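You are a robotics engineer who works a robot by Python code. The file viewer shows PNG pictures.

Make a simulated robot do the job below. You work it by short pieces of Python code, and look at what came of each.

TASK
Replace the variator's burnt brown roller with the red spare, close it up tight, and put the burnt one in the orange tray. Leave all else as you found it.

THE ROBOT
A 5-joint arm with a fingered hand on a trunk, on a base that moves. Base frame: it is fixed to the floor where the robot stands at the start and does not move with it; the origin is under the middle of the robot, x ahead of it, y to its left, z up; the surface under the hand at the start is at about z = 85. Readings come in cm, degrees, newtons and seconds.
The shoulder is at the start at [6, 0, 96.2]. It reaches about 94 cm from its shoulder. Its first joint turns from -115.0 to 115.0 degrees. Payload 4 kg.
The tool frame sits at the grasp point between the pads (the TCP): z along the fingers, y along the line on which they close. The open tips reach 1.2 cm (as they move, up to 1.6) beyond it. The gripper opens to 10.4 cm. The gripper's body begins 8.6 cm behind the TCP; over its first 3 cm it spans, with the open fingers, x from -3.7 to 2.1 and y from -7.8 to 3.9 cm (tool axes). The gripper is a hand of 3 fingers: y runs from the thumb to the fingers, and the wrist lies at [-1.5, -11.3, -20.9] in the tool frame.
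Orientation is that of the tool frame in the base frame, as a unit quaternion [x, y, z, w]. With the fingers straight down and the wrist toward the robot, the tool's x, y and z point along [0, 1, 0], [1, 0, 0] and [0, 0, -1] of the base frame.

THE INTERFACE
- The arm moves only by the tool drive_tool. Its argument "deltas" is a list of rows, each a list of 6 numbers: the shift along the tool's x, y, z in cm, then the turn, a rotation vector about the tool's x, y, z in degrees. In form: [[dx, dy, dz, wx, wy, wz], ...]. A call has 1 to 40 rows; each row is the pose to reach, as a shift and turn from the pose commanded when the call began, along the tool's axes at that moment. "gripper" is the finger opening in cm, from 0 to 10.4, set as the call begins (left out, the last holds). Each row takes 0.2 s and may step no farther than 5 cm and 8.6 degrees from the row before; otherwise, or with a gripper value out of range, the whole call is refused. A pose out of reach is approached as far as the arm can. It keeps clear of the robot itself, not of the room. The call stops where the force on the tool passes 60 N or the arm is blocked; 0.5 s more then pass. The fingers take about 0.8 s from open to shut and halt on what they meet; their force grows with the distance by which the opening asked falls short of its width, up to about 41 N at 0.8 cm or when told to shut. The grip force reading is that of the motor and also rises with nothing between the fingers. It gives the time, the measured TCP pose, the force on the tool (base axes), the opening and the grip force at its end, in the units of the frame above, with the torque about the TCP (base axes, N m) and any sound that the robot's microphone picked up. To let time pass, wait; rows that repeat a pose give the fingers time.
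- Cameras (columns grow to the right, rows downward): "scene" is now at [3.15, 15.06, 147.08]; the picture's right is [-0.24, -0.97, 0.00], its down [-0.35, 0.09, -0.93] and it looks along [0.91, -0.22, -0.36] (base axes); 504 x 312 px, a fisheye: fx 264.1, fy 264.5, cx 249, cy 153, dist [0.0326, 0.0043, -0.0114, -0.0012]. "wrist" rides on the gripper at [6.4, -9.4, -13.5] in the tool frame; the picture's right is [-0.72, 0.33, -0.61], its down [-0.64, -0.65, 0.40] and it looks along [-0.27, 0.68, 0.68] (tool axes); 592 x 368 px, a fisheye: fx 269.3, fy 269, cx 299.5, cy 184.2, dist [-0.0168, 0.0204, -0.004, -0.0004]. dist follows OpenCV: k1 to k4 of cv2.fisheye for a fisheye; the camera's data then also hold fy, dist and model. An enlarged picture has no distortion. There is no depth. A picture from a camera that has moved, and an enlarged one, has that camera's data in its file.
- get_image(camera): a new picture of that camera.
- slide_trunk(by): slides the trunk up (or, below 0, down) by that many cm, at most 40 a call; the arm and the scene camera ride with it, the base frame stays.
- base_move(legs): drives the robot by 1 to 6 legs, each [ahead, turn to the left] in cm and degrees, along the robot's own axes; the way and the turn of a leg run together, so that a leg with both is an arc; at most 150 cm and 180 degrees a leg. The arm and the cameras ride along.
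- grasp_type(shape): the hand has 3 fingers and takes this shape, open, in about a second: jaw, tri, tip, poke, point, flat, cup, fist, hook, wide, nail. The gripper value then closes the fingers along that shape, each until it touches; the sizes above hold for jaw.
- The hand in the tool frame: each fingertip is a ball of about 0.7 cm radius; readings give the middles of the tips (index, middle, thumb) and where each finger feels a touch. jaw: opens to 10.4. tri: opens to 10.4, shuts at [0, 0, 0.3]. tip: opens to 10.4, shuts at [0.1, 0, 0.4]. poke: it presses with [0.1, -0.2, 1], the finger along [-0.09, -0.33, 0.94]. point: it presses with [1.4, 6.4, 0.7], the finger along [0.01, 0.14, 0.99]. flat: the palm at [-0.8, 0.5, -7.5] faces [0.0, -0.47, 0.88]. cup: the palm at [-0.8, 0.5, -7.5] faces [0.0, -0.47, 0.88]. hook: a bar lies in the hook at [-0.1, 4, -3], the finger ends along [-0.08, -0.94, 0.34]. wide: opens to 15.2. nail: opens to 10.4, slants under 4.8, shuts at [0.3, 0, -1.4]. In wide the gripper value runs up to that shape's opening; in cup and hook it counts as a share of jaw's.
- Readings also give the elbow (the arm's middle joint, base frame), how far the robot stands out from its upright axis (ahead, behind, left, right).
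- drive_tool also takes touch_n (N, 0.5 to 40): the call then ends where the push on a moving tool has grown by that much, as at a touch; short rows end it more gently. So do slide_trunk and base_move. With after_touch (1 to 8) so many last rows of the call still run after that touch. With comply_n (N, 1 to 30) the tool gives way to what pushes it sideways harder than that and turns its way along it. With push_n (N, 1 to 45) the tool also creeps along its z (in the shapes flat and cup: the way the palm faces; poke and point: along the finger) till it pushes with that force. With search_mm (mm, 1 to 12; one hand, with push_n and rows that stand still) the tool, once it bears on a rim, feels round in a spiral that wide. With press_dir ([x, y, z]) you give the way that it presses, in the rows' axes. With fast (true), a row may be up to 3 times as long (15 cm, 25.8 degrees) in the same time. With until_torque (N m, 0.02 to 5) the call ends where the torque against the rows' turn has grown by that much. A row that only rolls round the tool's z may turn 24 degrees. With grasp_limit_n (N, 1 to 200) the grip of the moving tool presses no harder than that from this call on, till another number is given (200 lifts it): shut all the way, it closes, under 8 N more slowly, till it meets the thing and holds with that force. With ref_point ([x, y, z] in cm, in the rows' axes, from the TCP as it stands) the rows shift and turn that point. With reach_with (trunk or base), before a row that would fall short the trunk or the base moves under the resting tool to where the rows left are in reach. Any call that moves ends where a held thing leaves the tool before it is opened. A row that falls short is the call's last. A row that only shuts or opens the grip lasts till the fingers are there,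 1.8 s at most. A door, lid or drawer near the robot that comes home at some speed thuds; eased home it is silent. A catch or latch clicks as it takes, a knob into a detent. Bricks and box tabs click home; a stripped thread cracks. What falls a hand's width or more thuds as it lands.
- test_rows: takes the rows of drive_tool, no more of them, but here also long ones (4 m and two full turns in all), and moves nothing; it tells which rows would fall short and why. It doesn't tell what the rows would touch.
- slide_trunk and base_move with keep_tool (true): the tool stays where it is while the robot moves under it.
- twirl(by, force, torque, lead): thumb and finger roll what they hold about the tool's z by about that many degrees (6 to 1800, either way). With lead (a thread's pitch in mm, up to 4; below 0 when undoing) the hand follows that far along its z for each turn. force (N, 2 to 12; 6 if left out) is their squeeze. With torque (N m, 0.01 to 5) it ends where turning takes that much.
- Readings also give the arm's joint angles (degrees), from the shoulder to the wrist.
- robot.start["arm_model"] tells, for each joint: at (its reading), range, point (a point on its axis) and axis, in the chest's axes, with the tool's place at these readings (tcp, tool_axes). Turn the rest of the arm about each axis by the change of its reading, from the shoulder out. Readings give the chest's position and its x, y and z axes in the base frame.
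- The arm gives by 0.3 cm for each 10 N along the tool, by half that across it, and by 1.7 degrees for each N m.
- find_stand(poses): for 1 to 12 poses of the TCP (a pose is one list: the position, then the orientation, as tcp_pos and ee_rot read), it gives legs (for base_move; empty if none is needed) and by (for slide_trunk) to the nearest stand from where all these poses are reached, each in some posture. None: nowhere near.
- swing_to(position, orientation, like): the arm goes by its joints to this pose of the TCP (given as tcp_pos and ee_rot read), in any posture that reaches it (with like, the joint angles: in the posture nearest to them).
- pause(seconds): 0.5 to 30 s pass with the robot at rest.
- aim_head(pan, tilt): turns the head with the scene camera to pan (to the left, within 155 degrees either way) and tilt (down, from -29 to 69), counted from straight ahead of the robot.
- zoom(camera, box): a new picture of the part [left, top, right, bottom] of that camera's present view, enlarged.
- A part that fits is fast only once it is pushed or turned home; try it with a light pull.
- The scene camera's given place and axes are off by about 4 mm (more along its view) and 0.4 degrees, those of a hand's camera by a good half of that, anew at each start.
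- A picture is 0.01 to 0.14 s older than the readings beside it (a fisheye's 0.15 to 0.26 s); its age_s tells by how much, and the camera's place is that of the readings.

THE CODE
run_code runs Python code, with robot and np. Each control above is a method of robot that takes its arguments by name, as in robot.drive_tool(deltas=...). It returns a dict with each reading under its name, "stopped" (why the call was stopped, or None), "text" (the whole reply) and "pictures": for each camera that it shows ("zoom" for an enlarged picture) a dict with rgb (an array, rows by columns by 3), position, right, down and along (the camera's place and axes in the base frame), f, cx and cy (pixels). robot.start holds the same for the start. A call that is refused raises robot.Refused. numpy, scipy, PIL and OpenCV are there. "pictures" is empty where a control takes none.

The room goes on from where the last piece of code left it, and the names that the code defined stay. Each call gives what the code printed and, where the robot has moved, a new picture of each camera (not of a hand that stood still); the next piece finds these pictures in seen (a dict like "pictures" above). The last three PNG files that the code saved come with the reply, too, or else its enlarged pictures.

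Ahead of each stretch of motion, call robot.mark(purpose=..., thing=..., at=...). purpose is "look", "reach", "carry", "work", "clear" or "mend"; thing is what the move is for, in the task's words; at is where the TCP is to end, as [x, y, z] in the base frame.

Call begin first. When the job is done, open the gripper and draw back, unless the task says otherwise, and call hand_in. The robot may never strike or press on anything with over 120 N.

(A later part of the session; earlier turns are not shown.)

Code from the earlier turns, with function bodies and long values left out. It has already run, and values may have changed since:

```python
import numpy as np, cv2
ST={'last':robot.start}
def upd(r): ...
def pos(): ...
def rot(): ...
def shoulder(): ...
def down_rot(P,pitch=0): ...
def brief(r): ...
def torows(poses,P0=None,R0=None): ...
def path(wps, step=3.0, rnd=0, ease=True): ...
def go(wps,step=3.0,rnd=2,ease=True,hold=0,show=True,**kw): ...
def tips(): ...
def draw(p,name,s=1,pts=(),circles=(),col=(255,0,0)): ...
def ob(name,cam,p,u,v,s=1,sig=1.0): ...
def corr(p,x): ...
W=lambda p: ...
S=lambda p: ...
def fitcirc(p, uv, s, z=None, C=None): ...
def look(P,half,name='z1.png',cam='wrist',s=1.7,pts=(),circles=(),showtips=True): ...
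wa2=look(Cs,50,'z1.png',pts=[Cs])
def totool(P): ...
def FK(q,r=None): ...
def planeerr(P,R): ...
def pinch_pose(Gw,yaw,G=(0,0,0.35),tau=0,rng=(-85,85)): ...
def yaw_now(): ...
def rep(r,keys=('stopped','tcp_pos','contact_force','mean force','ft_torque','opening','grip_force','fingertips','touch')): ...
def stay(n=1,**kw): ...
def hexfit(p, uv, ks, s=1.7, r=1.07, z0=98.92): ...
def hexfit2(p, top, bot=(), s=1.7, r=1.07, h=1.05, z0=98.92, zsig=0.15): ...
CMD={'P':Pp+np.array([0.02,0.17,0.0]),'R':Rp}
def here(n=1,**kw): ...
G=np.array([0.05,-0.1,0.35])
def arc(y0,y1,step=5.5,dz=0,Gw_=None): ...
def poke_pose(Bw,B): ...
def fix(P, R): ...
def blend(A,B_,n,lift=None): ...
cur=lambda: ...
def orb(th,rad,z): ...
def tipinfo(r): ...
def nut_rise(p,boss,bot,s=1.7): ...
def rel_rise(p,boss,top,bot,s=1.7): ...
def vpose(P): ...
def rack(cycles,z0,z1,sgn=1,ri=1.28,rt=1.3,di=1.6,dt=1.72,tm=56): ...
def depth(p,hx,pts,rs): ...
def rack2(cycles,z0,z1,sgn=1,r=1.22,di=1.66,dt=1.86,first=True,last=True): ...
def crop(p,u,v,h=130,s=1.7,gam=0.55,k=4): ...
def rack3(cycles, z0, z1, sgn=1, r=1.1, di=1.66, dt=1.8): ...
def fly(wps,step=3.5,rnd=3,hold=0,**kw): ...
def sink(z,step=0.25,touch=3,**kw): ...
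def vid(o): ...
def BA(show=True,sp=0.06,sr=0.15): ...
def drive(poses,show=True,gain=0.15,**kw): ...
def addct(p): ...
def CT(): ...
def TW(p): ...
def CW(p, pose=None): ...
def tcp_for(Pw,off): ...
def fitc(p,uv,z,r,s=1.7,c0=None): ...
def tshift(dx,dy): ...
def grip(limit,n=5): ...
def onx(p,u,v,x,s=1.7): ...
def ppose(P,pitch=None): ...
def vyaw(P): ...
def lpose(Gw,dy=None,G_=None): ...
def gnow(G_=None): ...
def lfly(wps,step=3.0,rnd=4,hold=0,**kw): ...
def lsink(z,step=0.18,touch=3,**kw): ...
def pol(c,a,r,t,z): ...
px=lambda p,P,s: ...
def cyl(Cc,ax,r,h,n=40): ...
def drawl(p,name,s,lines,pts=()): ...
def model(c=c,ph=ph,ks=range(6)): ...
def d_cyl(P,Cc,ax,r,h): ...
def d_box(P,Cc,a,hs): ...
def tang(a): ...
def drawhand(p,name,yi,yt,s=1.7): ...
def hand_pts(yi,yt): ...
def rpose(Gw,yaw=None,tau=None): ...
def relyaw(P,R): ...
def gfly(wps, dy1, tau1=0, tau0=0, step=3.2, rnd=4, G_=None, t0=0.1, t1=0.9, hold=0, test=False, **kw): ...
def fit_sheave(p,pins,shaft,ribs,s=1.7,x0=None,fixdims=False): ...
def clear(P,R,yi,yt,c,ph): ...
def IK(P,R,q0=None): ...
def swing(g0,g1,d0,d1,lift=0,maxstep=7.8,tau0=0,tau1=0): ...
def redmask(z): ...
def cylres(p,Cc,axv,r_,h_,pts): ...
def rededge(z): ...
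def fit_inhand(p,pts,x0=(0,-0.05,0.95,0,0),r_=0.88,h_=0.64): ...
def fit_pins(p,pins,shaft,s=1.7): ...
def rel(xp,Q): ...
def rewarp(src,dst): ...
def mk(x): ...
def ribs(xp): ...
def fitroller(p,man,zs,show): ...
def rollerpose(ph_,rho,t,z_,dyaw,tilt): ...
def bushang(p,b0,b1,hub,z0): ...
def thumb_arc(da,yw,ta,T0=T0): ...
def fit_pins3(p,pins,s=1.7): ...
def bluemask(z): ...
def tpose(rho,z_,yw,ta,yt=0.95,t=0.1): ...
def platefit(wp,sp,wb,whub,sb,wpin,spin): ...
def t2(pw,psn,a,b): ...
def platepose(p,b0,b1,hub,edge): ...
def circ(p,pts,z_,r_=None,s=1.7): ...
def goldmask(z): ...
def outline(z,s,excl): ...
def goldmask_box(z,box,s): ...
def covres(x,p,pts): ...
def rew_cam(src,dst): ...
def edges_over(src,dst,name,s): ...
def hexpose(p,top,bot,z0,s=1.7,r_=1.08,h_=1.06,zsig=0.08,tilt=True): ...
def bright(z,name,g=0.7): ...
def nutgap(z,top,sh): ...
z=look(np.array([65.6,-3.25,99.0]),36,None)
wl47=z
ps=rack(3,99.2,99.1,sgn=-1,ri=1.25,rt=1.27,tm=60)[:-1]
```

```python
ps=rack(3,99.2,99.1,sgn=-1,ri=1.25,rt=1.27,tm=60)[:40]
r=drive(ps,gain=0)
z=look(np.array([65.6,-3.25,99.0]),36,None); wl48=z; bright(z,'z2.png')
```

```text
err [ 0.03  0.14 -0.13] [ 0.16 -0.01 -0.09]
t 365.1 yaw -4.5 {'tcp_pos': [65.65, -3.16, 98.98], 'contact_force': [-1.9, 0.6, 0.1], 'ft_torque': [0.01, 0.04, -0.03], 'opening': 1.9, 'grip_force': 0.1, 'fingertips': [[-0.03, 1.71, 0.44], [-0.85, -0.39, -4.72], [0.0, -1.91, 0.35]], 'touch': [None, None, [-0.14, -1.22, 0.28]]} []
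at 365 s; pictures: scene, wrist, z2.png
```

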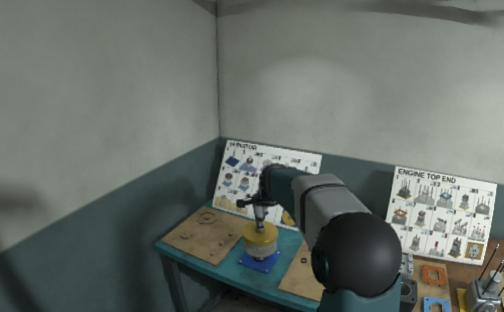

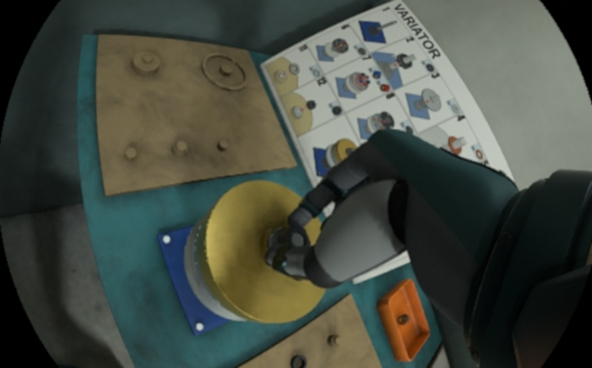

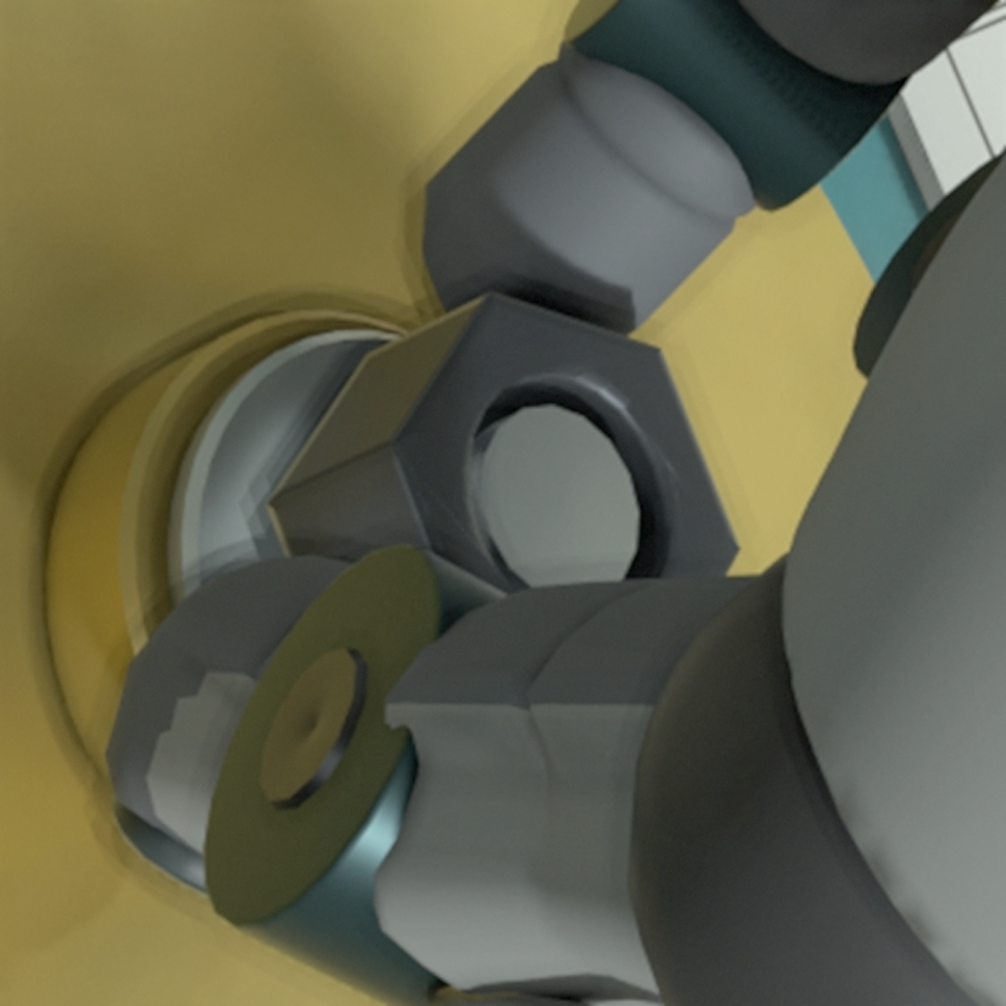

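```python
nutgap(wl48,[(490,292,0),(659,347,-1),(740,548,-2),(392,444,1)],[(548,404),(585,415),(615,448),(637,495),(640,535),(626,578),(505,418),(484,455)])
ps=rack(3,99.1,99.05,sgn=-1,ri=1.25,rt=1.27,tm=60)[:40]
r=drive(ps,gain=0)
z=look(np.array([65.6,-3.25,99.0]),36,None); wl49=z; bright(z,'z2.png')
```

```text
nut top above shaft end 0.092  corners at 48.2  r 1.102  res 2.5  shaft [65.59 -3.42]
   err [ 0.14  0.04 -0.04] [ 0.07 -0.25 -0.1 ]
t 373.6 yaw -4.5 {'tcp_pos': [65.76, -3.26, 99.01], 'contact_force': [-1.2, 1.4, -0.1], 'ft_torque': [-0.02, 0.03, -0.03], 'opening': 2.02, 'grip_force': 0.0, 'fingertips': [[-0.03, 1.71, 0.44], [-0.85, -0.39, -4.72], [0.09, -1.91, 0.32]], 'touch': [None, None, [-0.05, -1.33, 0.32]]} []
at 374 s; pictures: scene, wrist, z2.png
```

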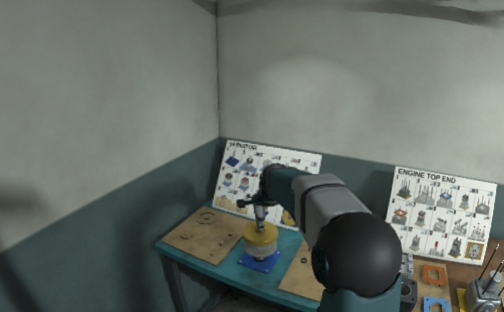

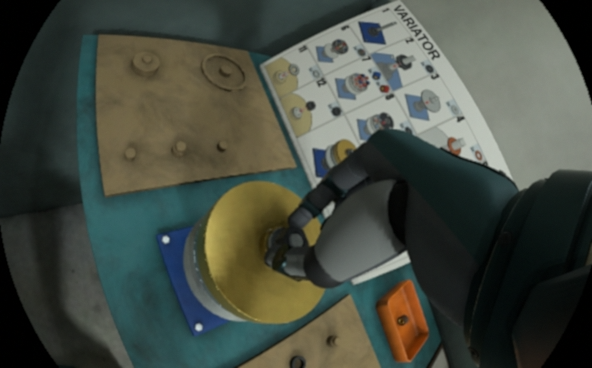

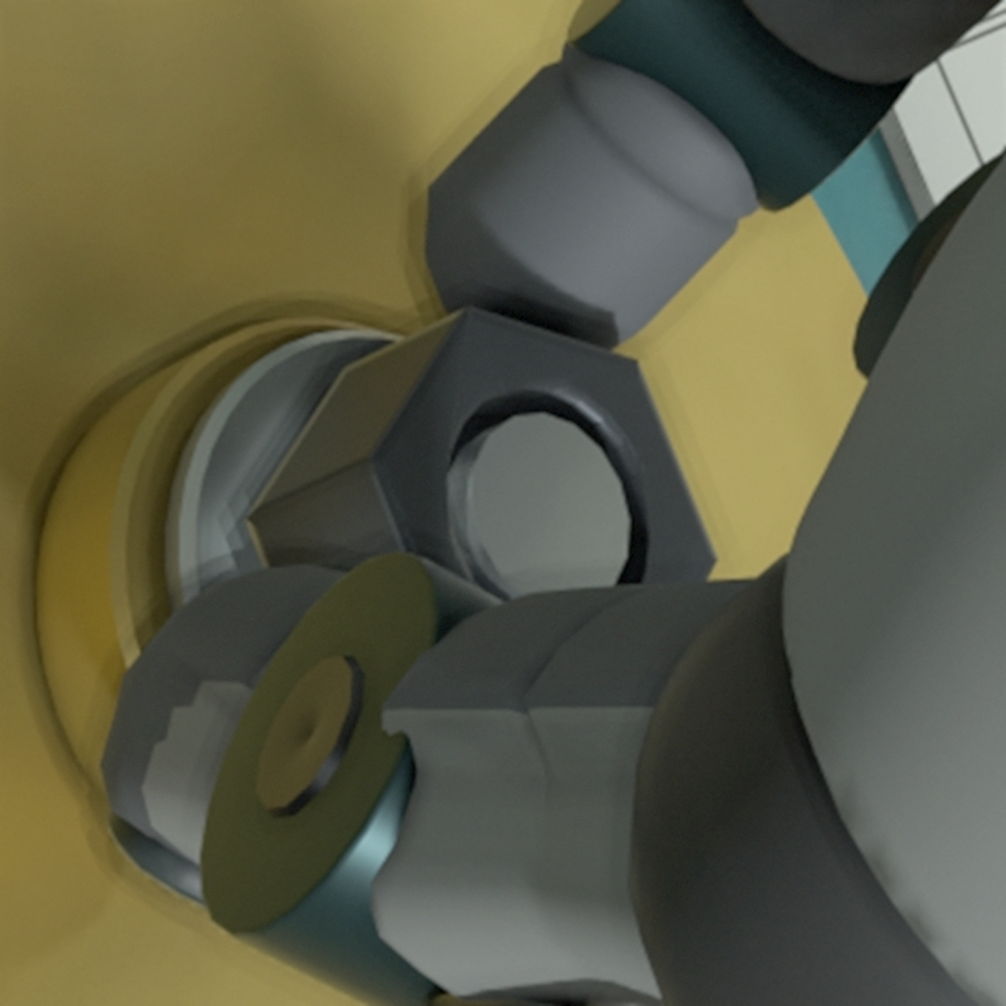

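```python
nutgap(wl49,[(466,308,0),(637,361,-1),(718,561,-2),(371,460,1)],[(538,411),(575,422),(606,455),(628,502),(631,542),(618,583),(495,426),(474,463)])
```

```text
nut top above shaft end -0.018  corners at 48.5  r -1.091  res 2.4  shaft [65.53 -3.37]
at 374 s; pictures: none, as the robot has not moved
```

```python
ps=rack(3,99.07,99.03,sgn=-1,ri=1.25,rt=1.27,tm=60)[:40]
r=drive(ps,gain=0)
z=look(np.array([65.6,-3.25,99.0]),36,None); wl50=z; bright(z,'z2.png')
```

```text
err [ 0.13  0.12 -0.04] [ 0.24 -0.09 -0.1 ]
t 382.1 yaw -4.5 {'tcp_pos': [65.75, -3.18, 98.99], 'contact_force': [-1.1, 0.3, -0.5], 'ft_torque': [0.0, -0.01, 0.05], 'opening': 1.84, 'grip_force': 0.0, 'fingertips': [[-0.03, 1.71, 0.44], [-0.85, -0.39, -4.72], [0.05, -1.98, 0.29]], 'touch': [None, None, [-0.11, -1.32, 0.3]]} []
at 382 s; pictures: scene, wrist, z2.png
```

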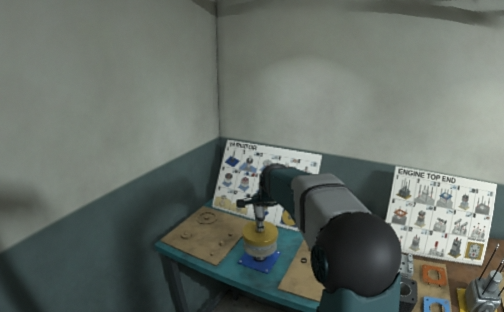

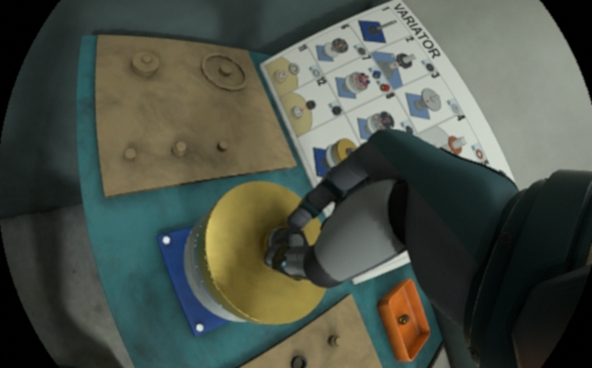

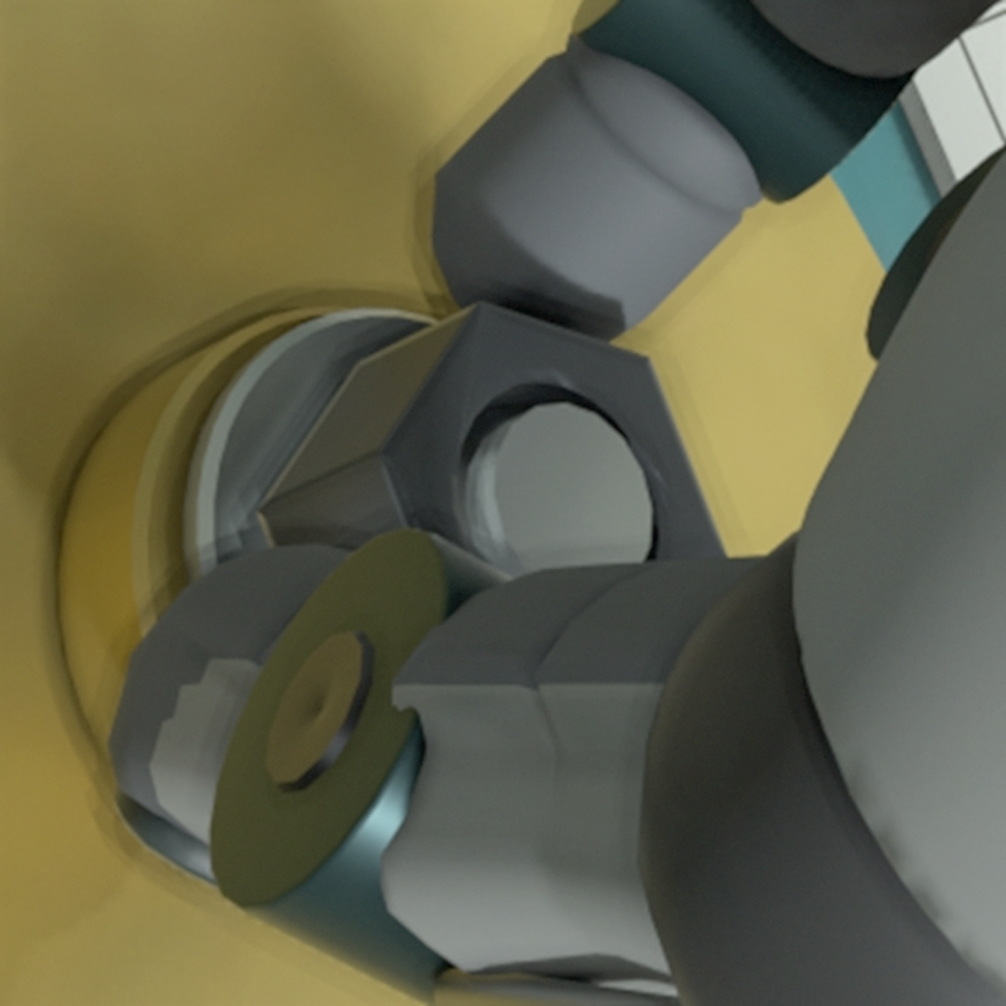

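```python
nutgap(wl50,[(479,302,0),(648,357,-1),(383,454,1)],[(562,402),(598,413),(630,446),(651,494),(654,535),(520,417),(498,455),(495,500)])
z=look(np.array([65.6,-3.25,98.6]),36,None); wl51=z; bright(z,'z1.png')
z=look(np.array([65.55,-3.25,98.5]),8,'z2.png',cam='scene',s=2,showtips=False); sl51=z
```

```text
nut top above shaft end -0.119  corners at 48.0  r 1.100  res 3.6  shaft [65.62 -3.48]
at 382 s; pictures: z1.png, z2.png
```

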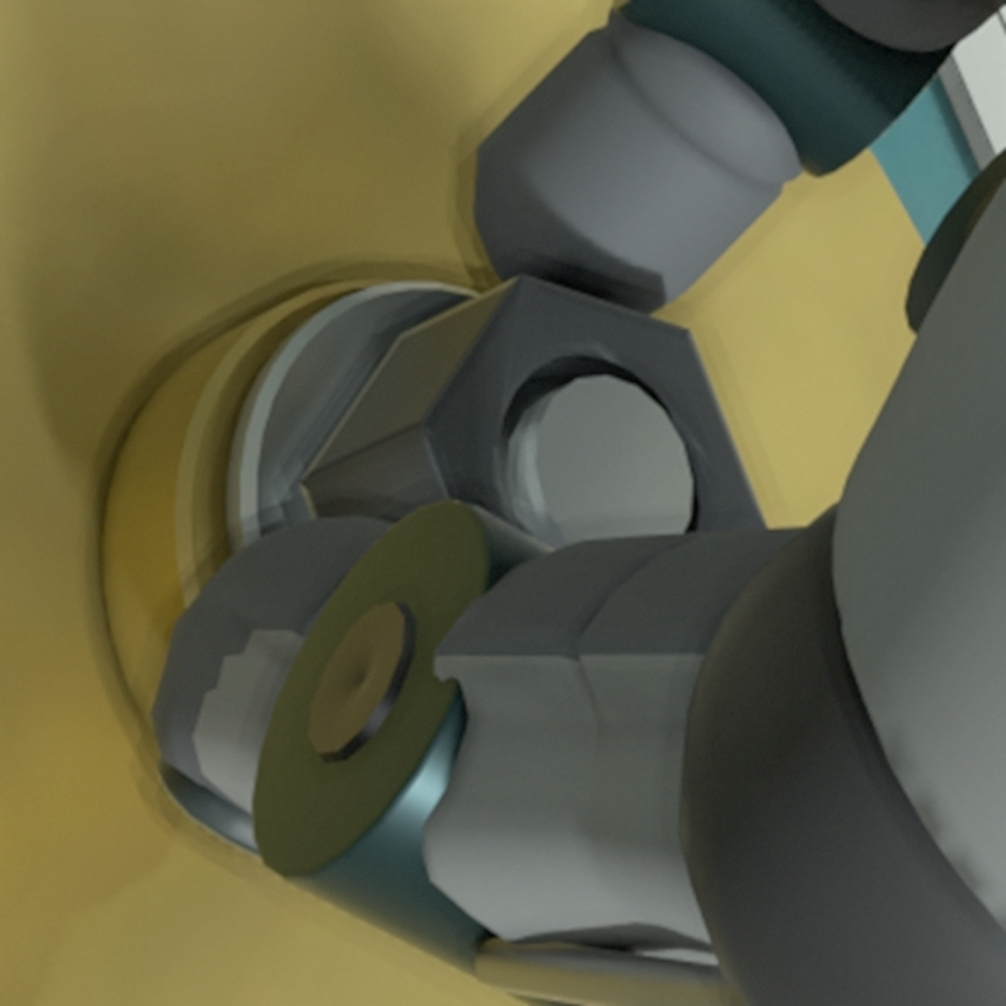

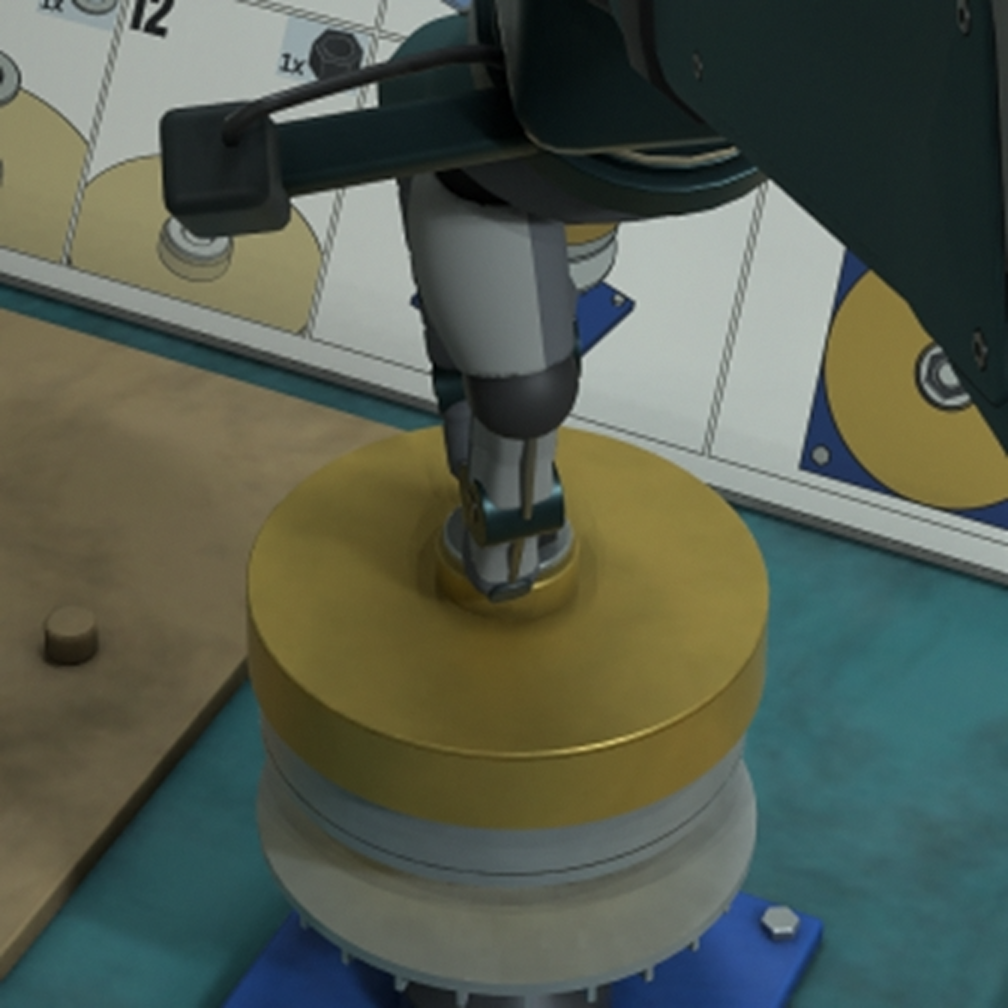

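```python
Gw=np.array([65.57,-3.3,98.68]); g0=gnow(G); n=5
ps=[pinch_pose(g0+(Gw-g0)*i/n,-4.5+22.5*i/n,G)[:2] for i in range(1,n+1)]
robot.mark(purpose='work',thing='nut',at=[float(v) for v in ps[-1][0]])
r=drive([cur()]+ps,gripper=2.8,gain=0.1)
r=grip(22,4)
z=look(np.array([65.6,-3.25,98.6]),36,None); wl52=z; bright(z,'z1.png')
```

```text
err [ 0.01  0.07 -0.04] [-0.08 -0.07 -0.08]
t 383.9 yaw 18.1 {'tcp_pos': [65.66, -3.15, 98.99], 'contact_force': [-0.7, 0.4, 0.6], 'ft_torque': [0.0, -0.04, 0.0], 'opening': 2.82, 'grip_force': 0.0, 'fingertips': [[0.02, 2.11, 0.42], [-0.85, -0.39, -4.72], [0.0, -2.19, 0.32]]} []
   err [ 0.04  0.07 -0.07] [-0.08  0.11  0.02]
t 385.9 yaw 18.0 {'tcp_pos': [65.69, -3.14, 98.96], 'contact_force': [-0.1, -0.1, 0.3], 'mean force': [0.79, 0.06, 0.2], 'ft_torque': [0.0, -0.04, 0.01], 'opening': 1.22, 'grip_force': 22.1, 'fingertips': [[0.16, 1.04, 0.38], [-0.92, -0.31, -5.73], [0.13, -1.68, 0.21]], 'touch': [[0.12, 0.57, 0.43], None, [0.1, -1.24, 0.16]]} []
at 386 s; pictures: scene, wrist, z1.png
```

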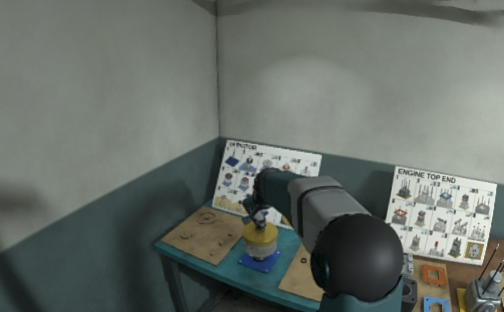

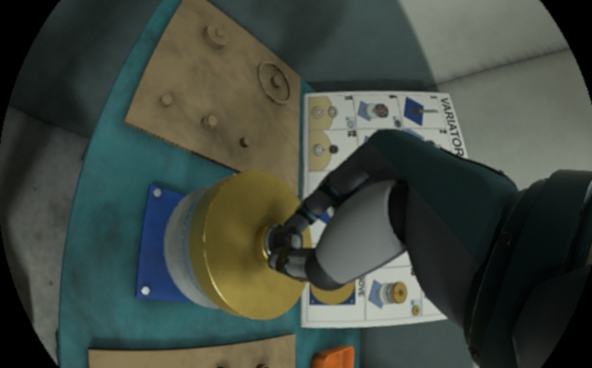

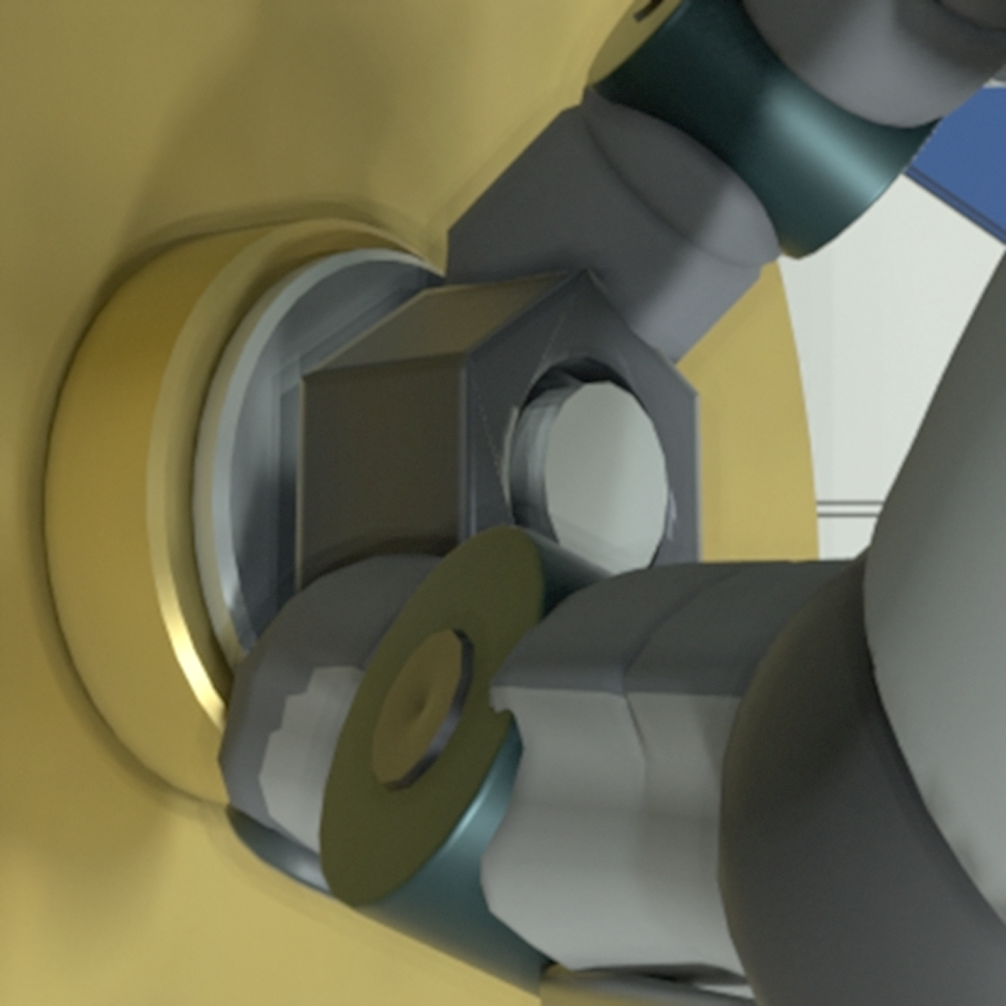

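```python
GP=np.array([0.08,-0.25,0.32]); gp=gnow(GP); print(gp)
def arcG(y0,y1,step=4):
    n=max(1,int(np.ceil(abs(y1-y0)/step))); return [pinch_pose(gp,y0+(y1-y0)*i/n,GP)[:2] for i in range(1,n+1)]
yw=18
for y1 in (-2,-22,-42):
    r=drive(arcG(yw,y1),gain=0,until_torque=0.35); yw=y1
    if r['stopped'] or r['ft_torque'][2]>0.12: break
z=look(np.array([65.6,-3.25,98.6]),36,None); wl53=z; bright(z,'z1.png')
```

```text
[65.42 -3.3  98.7 ]
   err [0.16 0.16 0.03] [-0.03  0.23  0.11]
t 387.3 yaw -2.1 {'tcp_pos': [65.82, -3.22, 99.05], 'contact_force': [1.4, 2.6, -2.4], 'ft_torque': [-0.02, -0.02, 0.03], 'opening': 1.15, 'grip_force': 22.3, 'fingertips': [[0.16, 1.04, 0.38], [-0.77, -0.31, -5.76], [-0.03, -1.68, 0.2]], 'touch': [[-0.06, 0.69, 0.37], None, [0.03, -1.2, 0.26]]} []
   err [ 0.09  0.08 -0.09] [0.22 0.03 0.  ]
t 388.7 yaw -22.0 {'tcp_pos': [65.68, -3.45, 98.9], 'contact_force': [2.3, -0.7, -0.7], 'ft_torque': [-0.04, -0.04, 0.03], 'opening': 1.17, 'grip_force': 22.5, 'fingertips': [[0.08, 1.18, 0.5], [-0.77, -0.31, -5.76], [-0.06, -1.75, 0.26]], 'touch': [[0.08, 0.67, 0.4], None, [0.04, -1.19, 0.25]]} []
   err [0.11 0.08 0.01] [ 0.06 -0.08 -0.1 ]
t 390.0 yaw -41.9 {'tcp_pos': [65.55, -3.57, 98.94], 'contact_force': [2.4, -1.3, 0.3], 'ft_torque': [-0.01, 0.0, 0.0], 'opening': 1.18, 'grip_force': 22.1, 'fingertips': [[0.08, 1.18, 0.5], [-0.77, -0.31, -5.76], [-0.02, -1.53, 0.24]], 'touch': [[0.11, 0.78, 0.37], None, [0.0, -1.09, 0.28]]} []
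at 390 s; pictures: scene, wrist, z1.png
```

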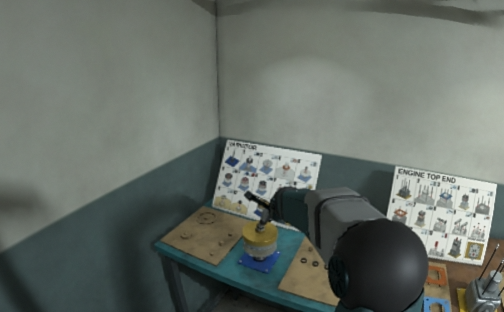

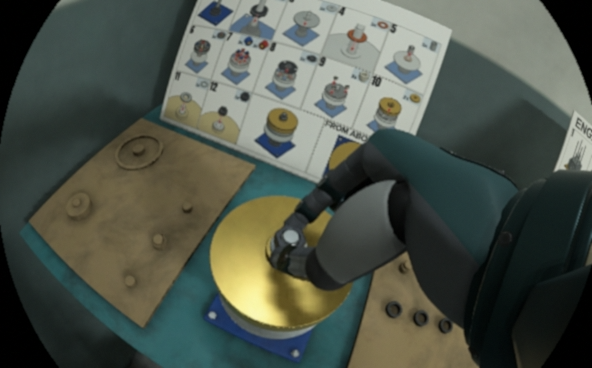

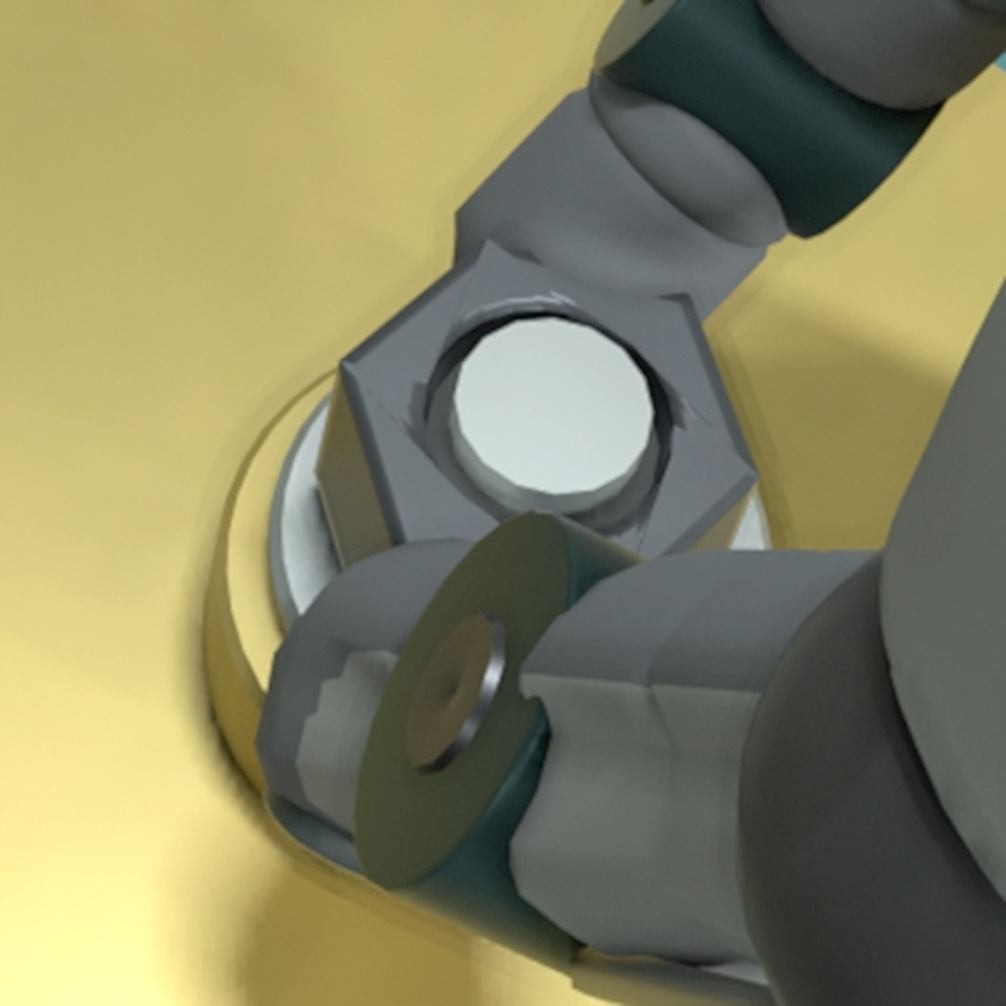

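```python
xn=nutgap(wl53,[(489,240,0),(687,295,-1),(759,474,-2),(342,363,1)],[(553,317),(600,327),(640,365),(654,410),(640,460),(600,487),(555,493),(505,480),(465,445),(454,400),(470,355),(510,325)])
y0=(xn[1]%60)-30; y0=y0 if y0>5 else y0+60; print(y0)
y0=min(y0,34)
Gw=np.array([65.5,-3.3,98.68]); g0=gnow(G); n=int(np.ceil((y0+42)/5.4))
ps=[pinch_pose(g0+(Gw-g0)*i/n,-42+(y0+42)*i/n,G)[:2] for i in range(1,n+1)]
r=drive([cur()]*2+ps,gripper=2.8,gain=0.1)
z=look(np.array([65.6,-3.25,98.6]),36,None); wl54=z; bright(z,'z1.png')
```

```text
nut top above shaft end -0.134  corners at 55.9  r -1.089  res 4.8  shaft [65.71 -3.39]
25.943047616861378
   err [ 0.03  0.02 -0.07] [0.1  0.11 0.12]
t 394.0 yaw 25.8 {'tcp_pos': [65.58, -3.15, 98.95], 'contact_force': [-0.8, 0.5, -0.1], 'ft_torque': [0.01, -0.02, -0.01], 'opening': 2.81, 'grip_force': 0.0, 'fingertips': [[0.01, 2.1, 0.4], [-0.68, -0.33, -4.8], [-0.01, -2.2, 0.36]]} []
at 394 s; pictures: scene, wrist, z1.png
```

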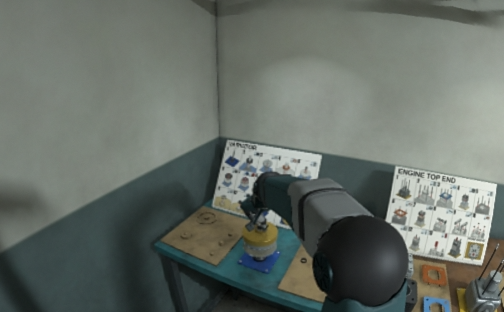

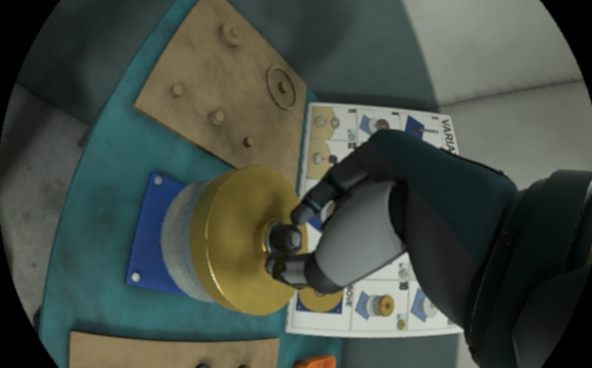

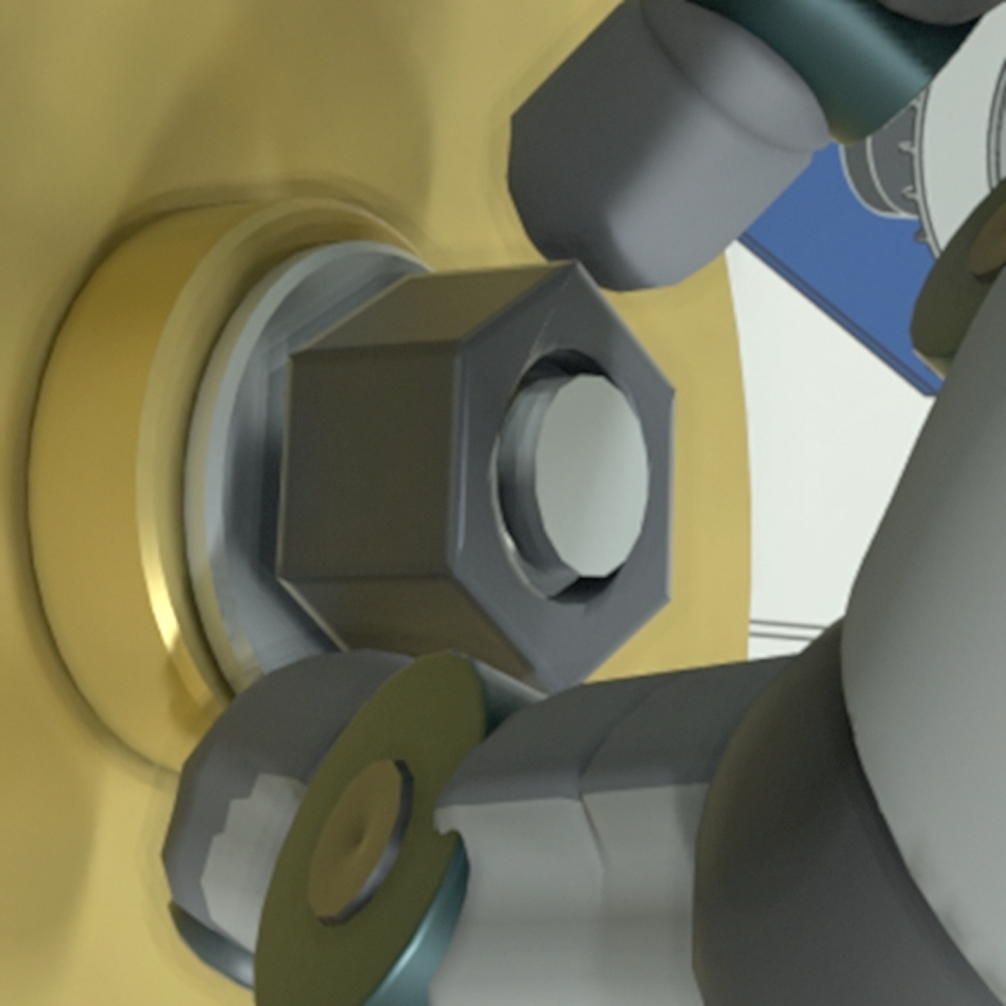

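```python
print(ST['last']['text'])
print(gnow(G), CMD['P'])
z=look(np.array([65.57,-3.28,98.6]),45,'z1.png')
print(tips())
```

```text
t: 394.0
tcp_pos: [65.58, -3.15, 98.95]
ee_rot: [0.52, 0.829, -0.109, 0.173]
contact_force: [-0.8, 0.5, -0.1]
ft_torque: [0.01, -0.02, -0.01]
opening: 2.81
grip_force: 0.0
shape: tip
fingertips: [[0.01, 2.1, 0.4], [-0.68, -0.33, -4.8], [-0.01, -2.2, 0.36]]
joint angles: [2.1, 14.2, 0.0, 97.1, 0.0, 25.7, -35.9]
elbow: [18.15, -0.4, 128.47]
joints allow a turn about the tool's z of: [0.0, 0.0]
trunk travel left (down, up): [-47.5, 51.5]
robot x, y, heading: [-0.04, -0.42, 0.1]
stands out: [69.7, 28.6, 32.6, 32.6]
chest position: [-0.06, -0.05, 96.18]
chest axes: [[1.0, 0.0, 0.0001], [0.0, 1.0, -0.0002], [-0.0001, 0.0002, 1.0]]
head pan, tilt: [-13.7, 21.1]
[65.5  -3.3  98.67] [65.55 -3.17 99.01]
[[ 67.54  -2.37  98.58]
 [ 64.72  -2.12 103.62]
 [ 63.67  -4.25  98.63]]
at 394 s; pictures: z1.png
```

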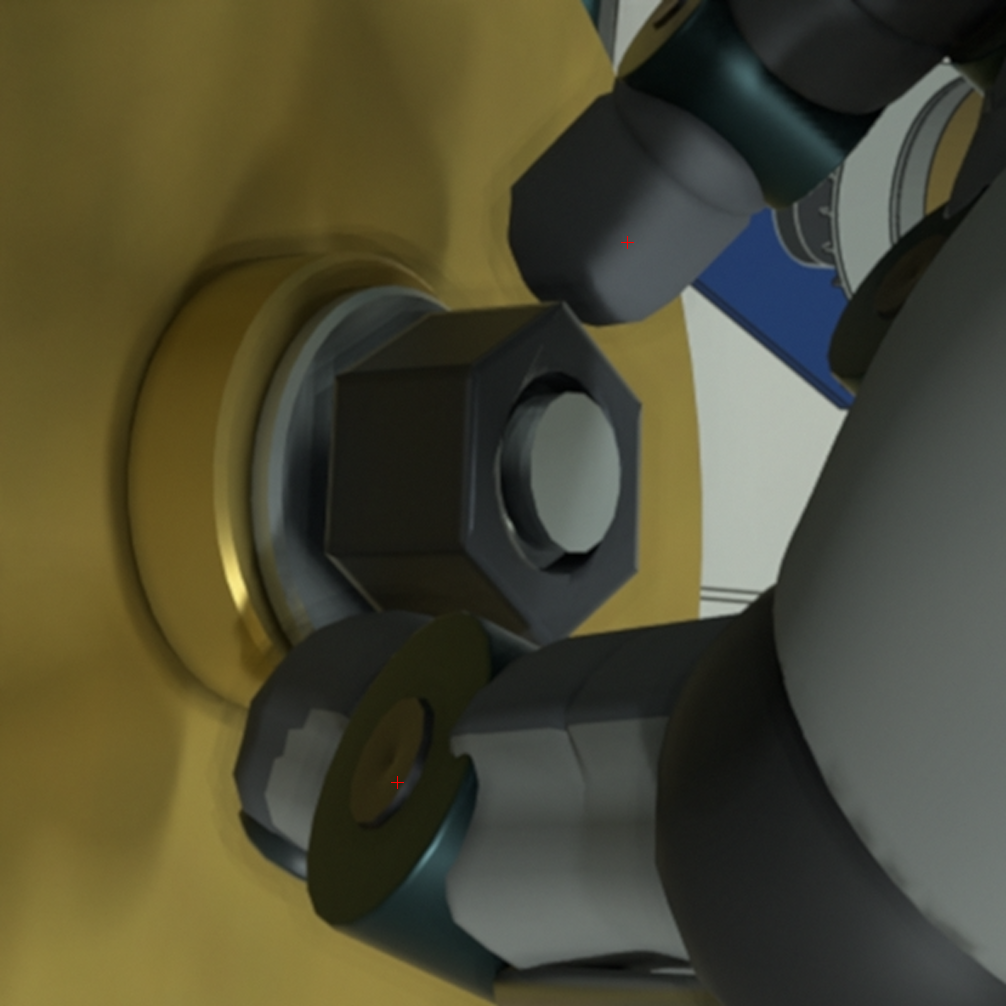

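```python
robot.mark(purpose='work',thing='nut',at=[65.57,-3.28,98.95])
r=grip(22,4)
print(r['fingertips'],r['grip_force'],r['opening'],r['ft_torque'])
ft=np.array(r['fingertips']); mid=(ft[0]+ft[2])/2; print('mid',mid)
GP=np.array([0.08,mid[1],0.32]); gp=gnow(GP); print(gp)
r=drive(arcG(25.9,2),gain=0,until_torque=0.3)
print(r['ft_torque'],r['fingertips'],r['stopped'])
z=look(np.array([65.57,-3.28,98.6]),45,'z1.png')
```

```text
err [ 0.03  0.02 -0.1 ] [-0.    0.16  0.13]
t 395.6 yaw 25.8 {'tcp_pos': [65.58, -3.15, 98.91], 'contact_force': [0.1, -1.4, -0.5], 'mean force': [0.13, -0.88, 0.11], 'ft_torque': [0.03, -0.01, 0.01], 'opening': 1.27, 'grip_force': 21.9, 'fingertips': [[0.09, 1.14, 0.34], [-0.84, -0.35, -5.56], [-0.07, -1.55, 0.3]], 'touch': [[0.11, 0.79, 0.37], None, [0.02, -1.16, 0.27]]} []
[[0.09, 1.14, 0.34], [-0.84, -0.35, -5.56], [-0.07, -1.55, 0.3]] 21.9 1.27 [0.03, -0.01, 0.01]
mid [ 0.01 -0.21  0.32]
[65.39 -3.31 98.69]
   err [0.1  0.04 0.01] [ 0.16  0.02 -0.03]
t 397.2 yaw 2.0 {'tcp_pos': [65.7, -3.31, 99.02], 'contact_force': [-2.4, -0.8, 0.6], 'ft_torque': [-0.05, -0.01, 0.04], 'opening': 1.24, 'grip_force': 21.9, 'fingertips': [[0.1, 1.09, 0.31], [-0.79, -0.25, -5.89], [-0.07, -1.55, 0.3]], 'touch': [[0.07, 0.79, 0.45], None, [-0.03, -1.04, 0.31]]} []
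[-0.05, -0.01, 0.04] [[0.1, 1.09, 0.31], [-0.79, -0.25, -5.89], [-0.07, -1.55, 0.3]] None
at 397 s; pictures: scene, wrist, z1.png
```

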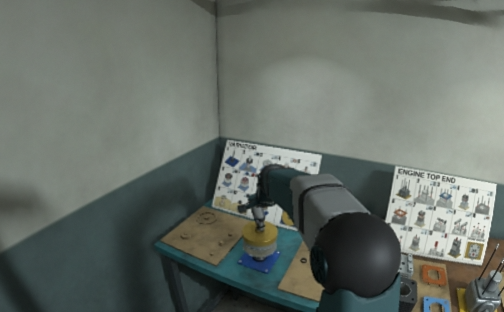

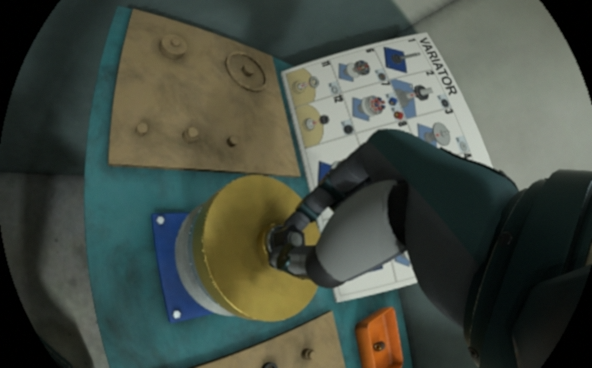

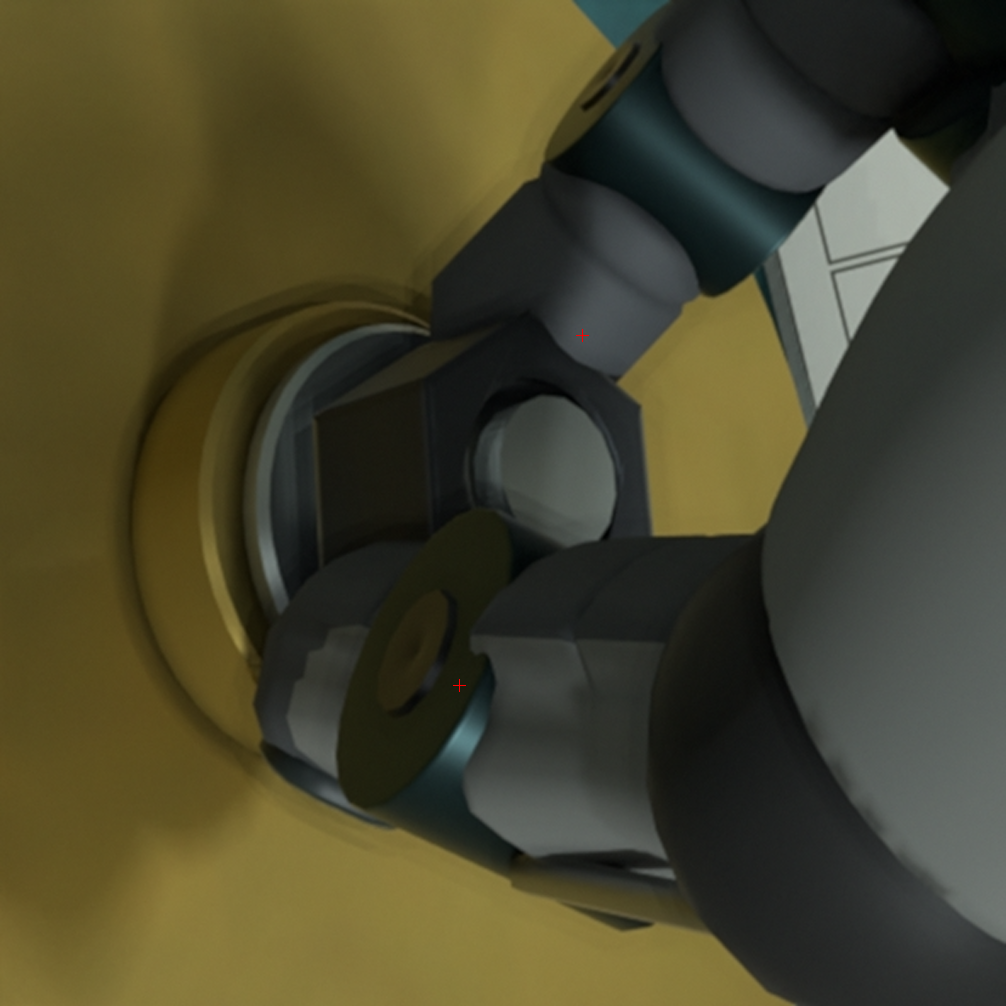

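```python
r=drive(arcG(2,-22),gain=0,until_torque=0.3)
print(r['ft_torque'],r['fingertips'],r['stopped'])
z=look(np.array([65.57,-3.28,98.6]),45,'z1.png')
```

```text
err [ 0.01  0.19 -0.01] [-0.11  0.07  0.13]
t 398.7 yaw -22.1 {'tcp_pos': [65.54, -3.33, 98.97], 'contact_force': [0.1, 2.3, -1.5], 'ft_torque': [-0.02, -0.01, 0.02], 'opening': 1.24, 'grip_force': 21.9, 'fingertips': [[0.09, 1.1, 0.36], [-0.79, -0.25, -5.89], [0.04, -1.6, 0.3]], 'touch': [[0.09, 0.84, 0.28], None, [0.15, -1.04, 0.27]]} []
[-0.02, -0.01, 0.02] [[0.09, 1.1, 0.36], [-0.79, -0.25, -5.89], [0.04, -1.6, 0.3]] None
at 399 s; pictures: scene, wrist, z1.png
```

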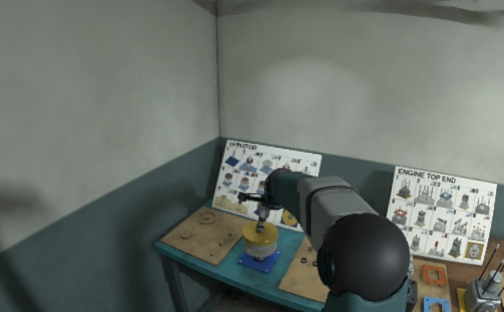

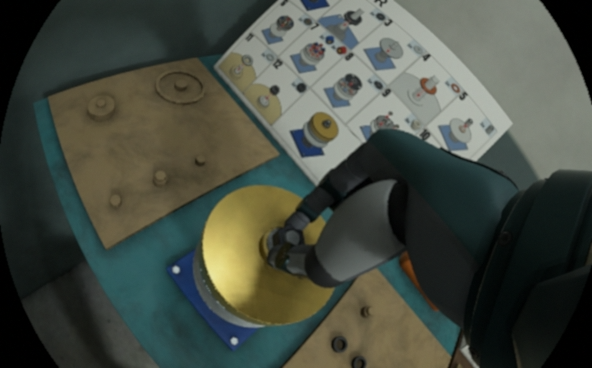

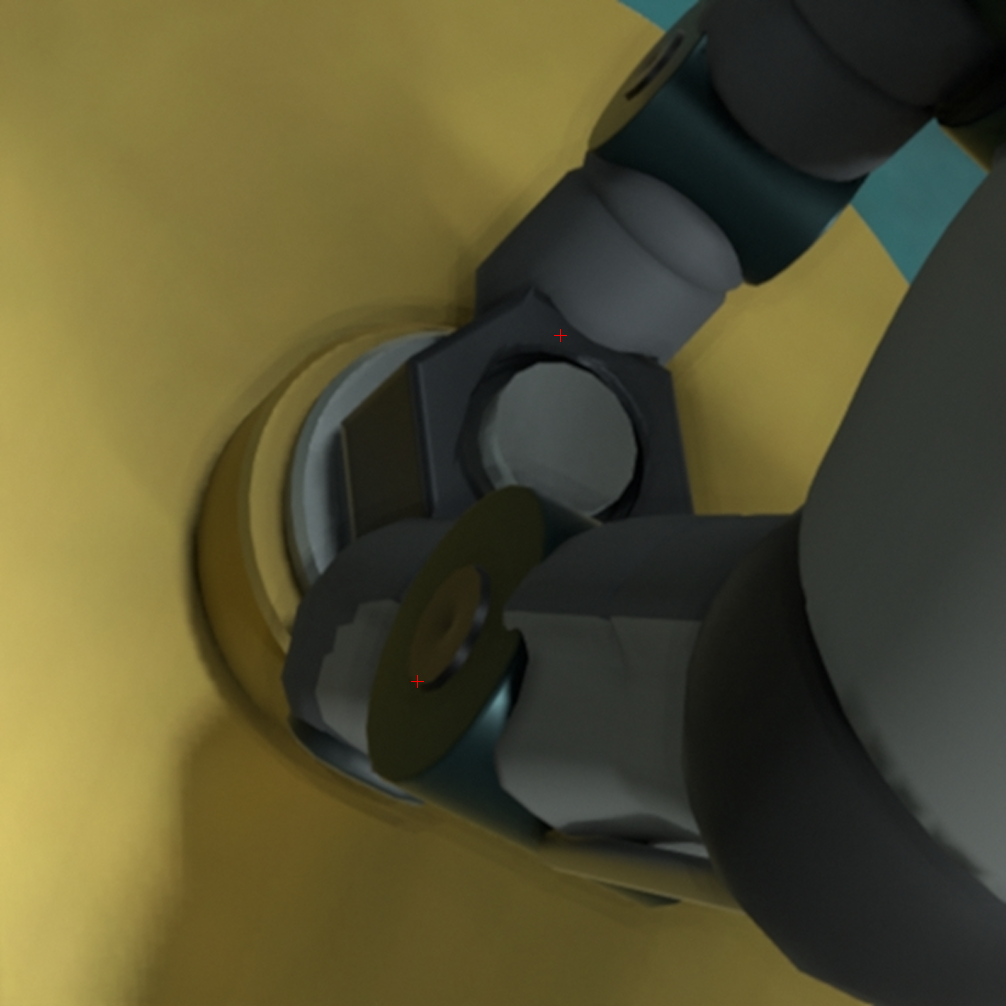

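```python
r=drive(arcG(-22,-44),gain=0,until_torque=0.3)
print(r['ft_torque'],r['fingertips'],r['stopped'])
z=look(np.array([65.57,-3.28,98.6]),45,'z1.png')
```

```text
err [ 0.14  0.06 -0.01] [ 0.18 -0.22 -0.04]
t 400.3 yaw -43.9 {'tcp_pos': [65.51, -3.57, 98.9], 'contact_force': [0.8, 1.5, 0.4], 'ft_torque': [-0.07, 0.01, 0.03], 'opening': 1.25, 'grip_force': 22.5, 'fingertips': [[0.11, 1.17, 0.36], [-0.79, -0.25, -5.89], [0.04, -1.6, 0.3]], 'touch': [[0.1, 0.84, 0.25], None, [0.14, -1.15, 0.26]]} []
[-0.07, 0.01, 0.03] [[0.11, 1.17, 0.36], [-0.79, -0.25, -5.89], [0.04, -1.6, 0.3]] None
at 400 s; pictures: scene, wrist, z1.png
```

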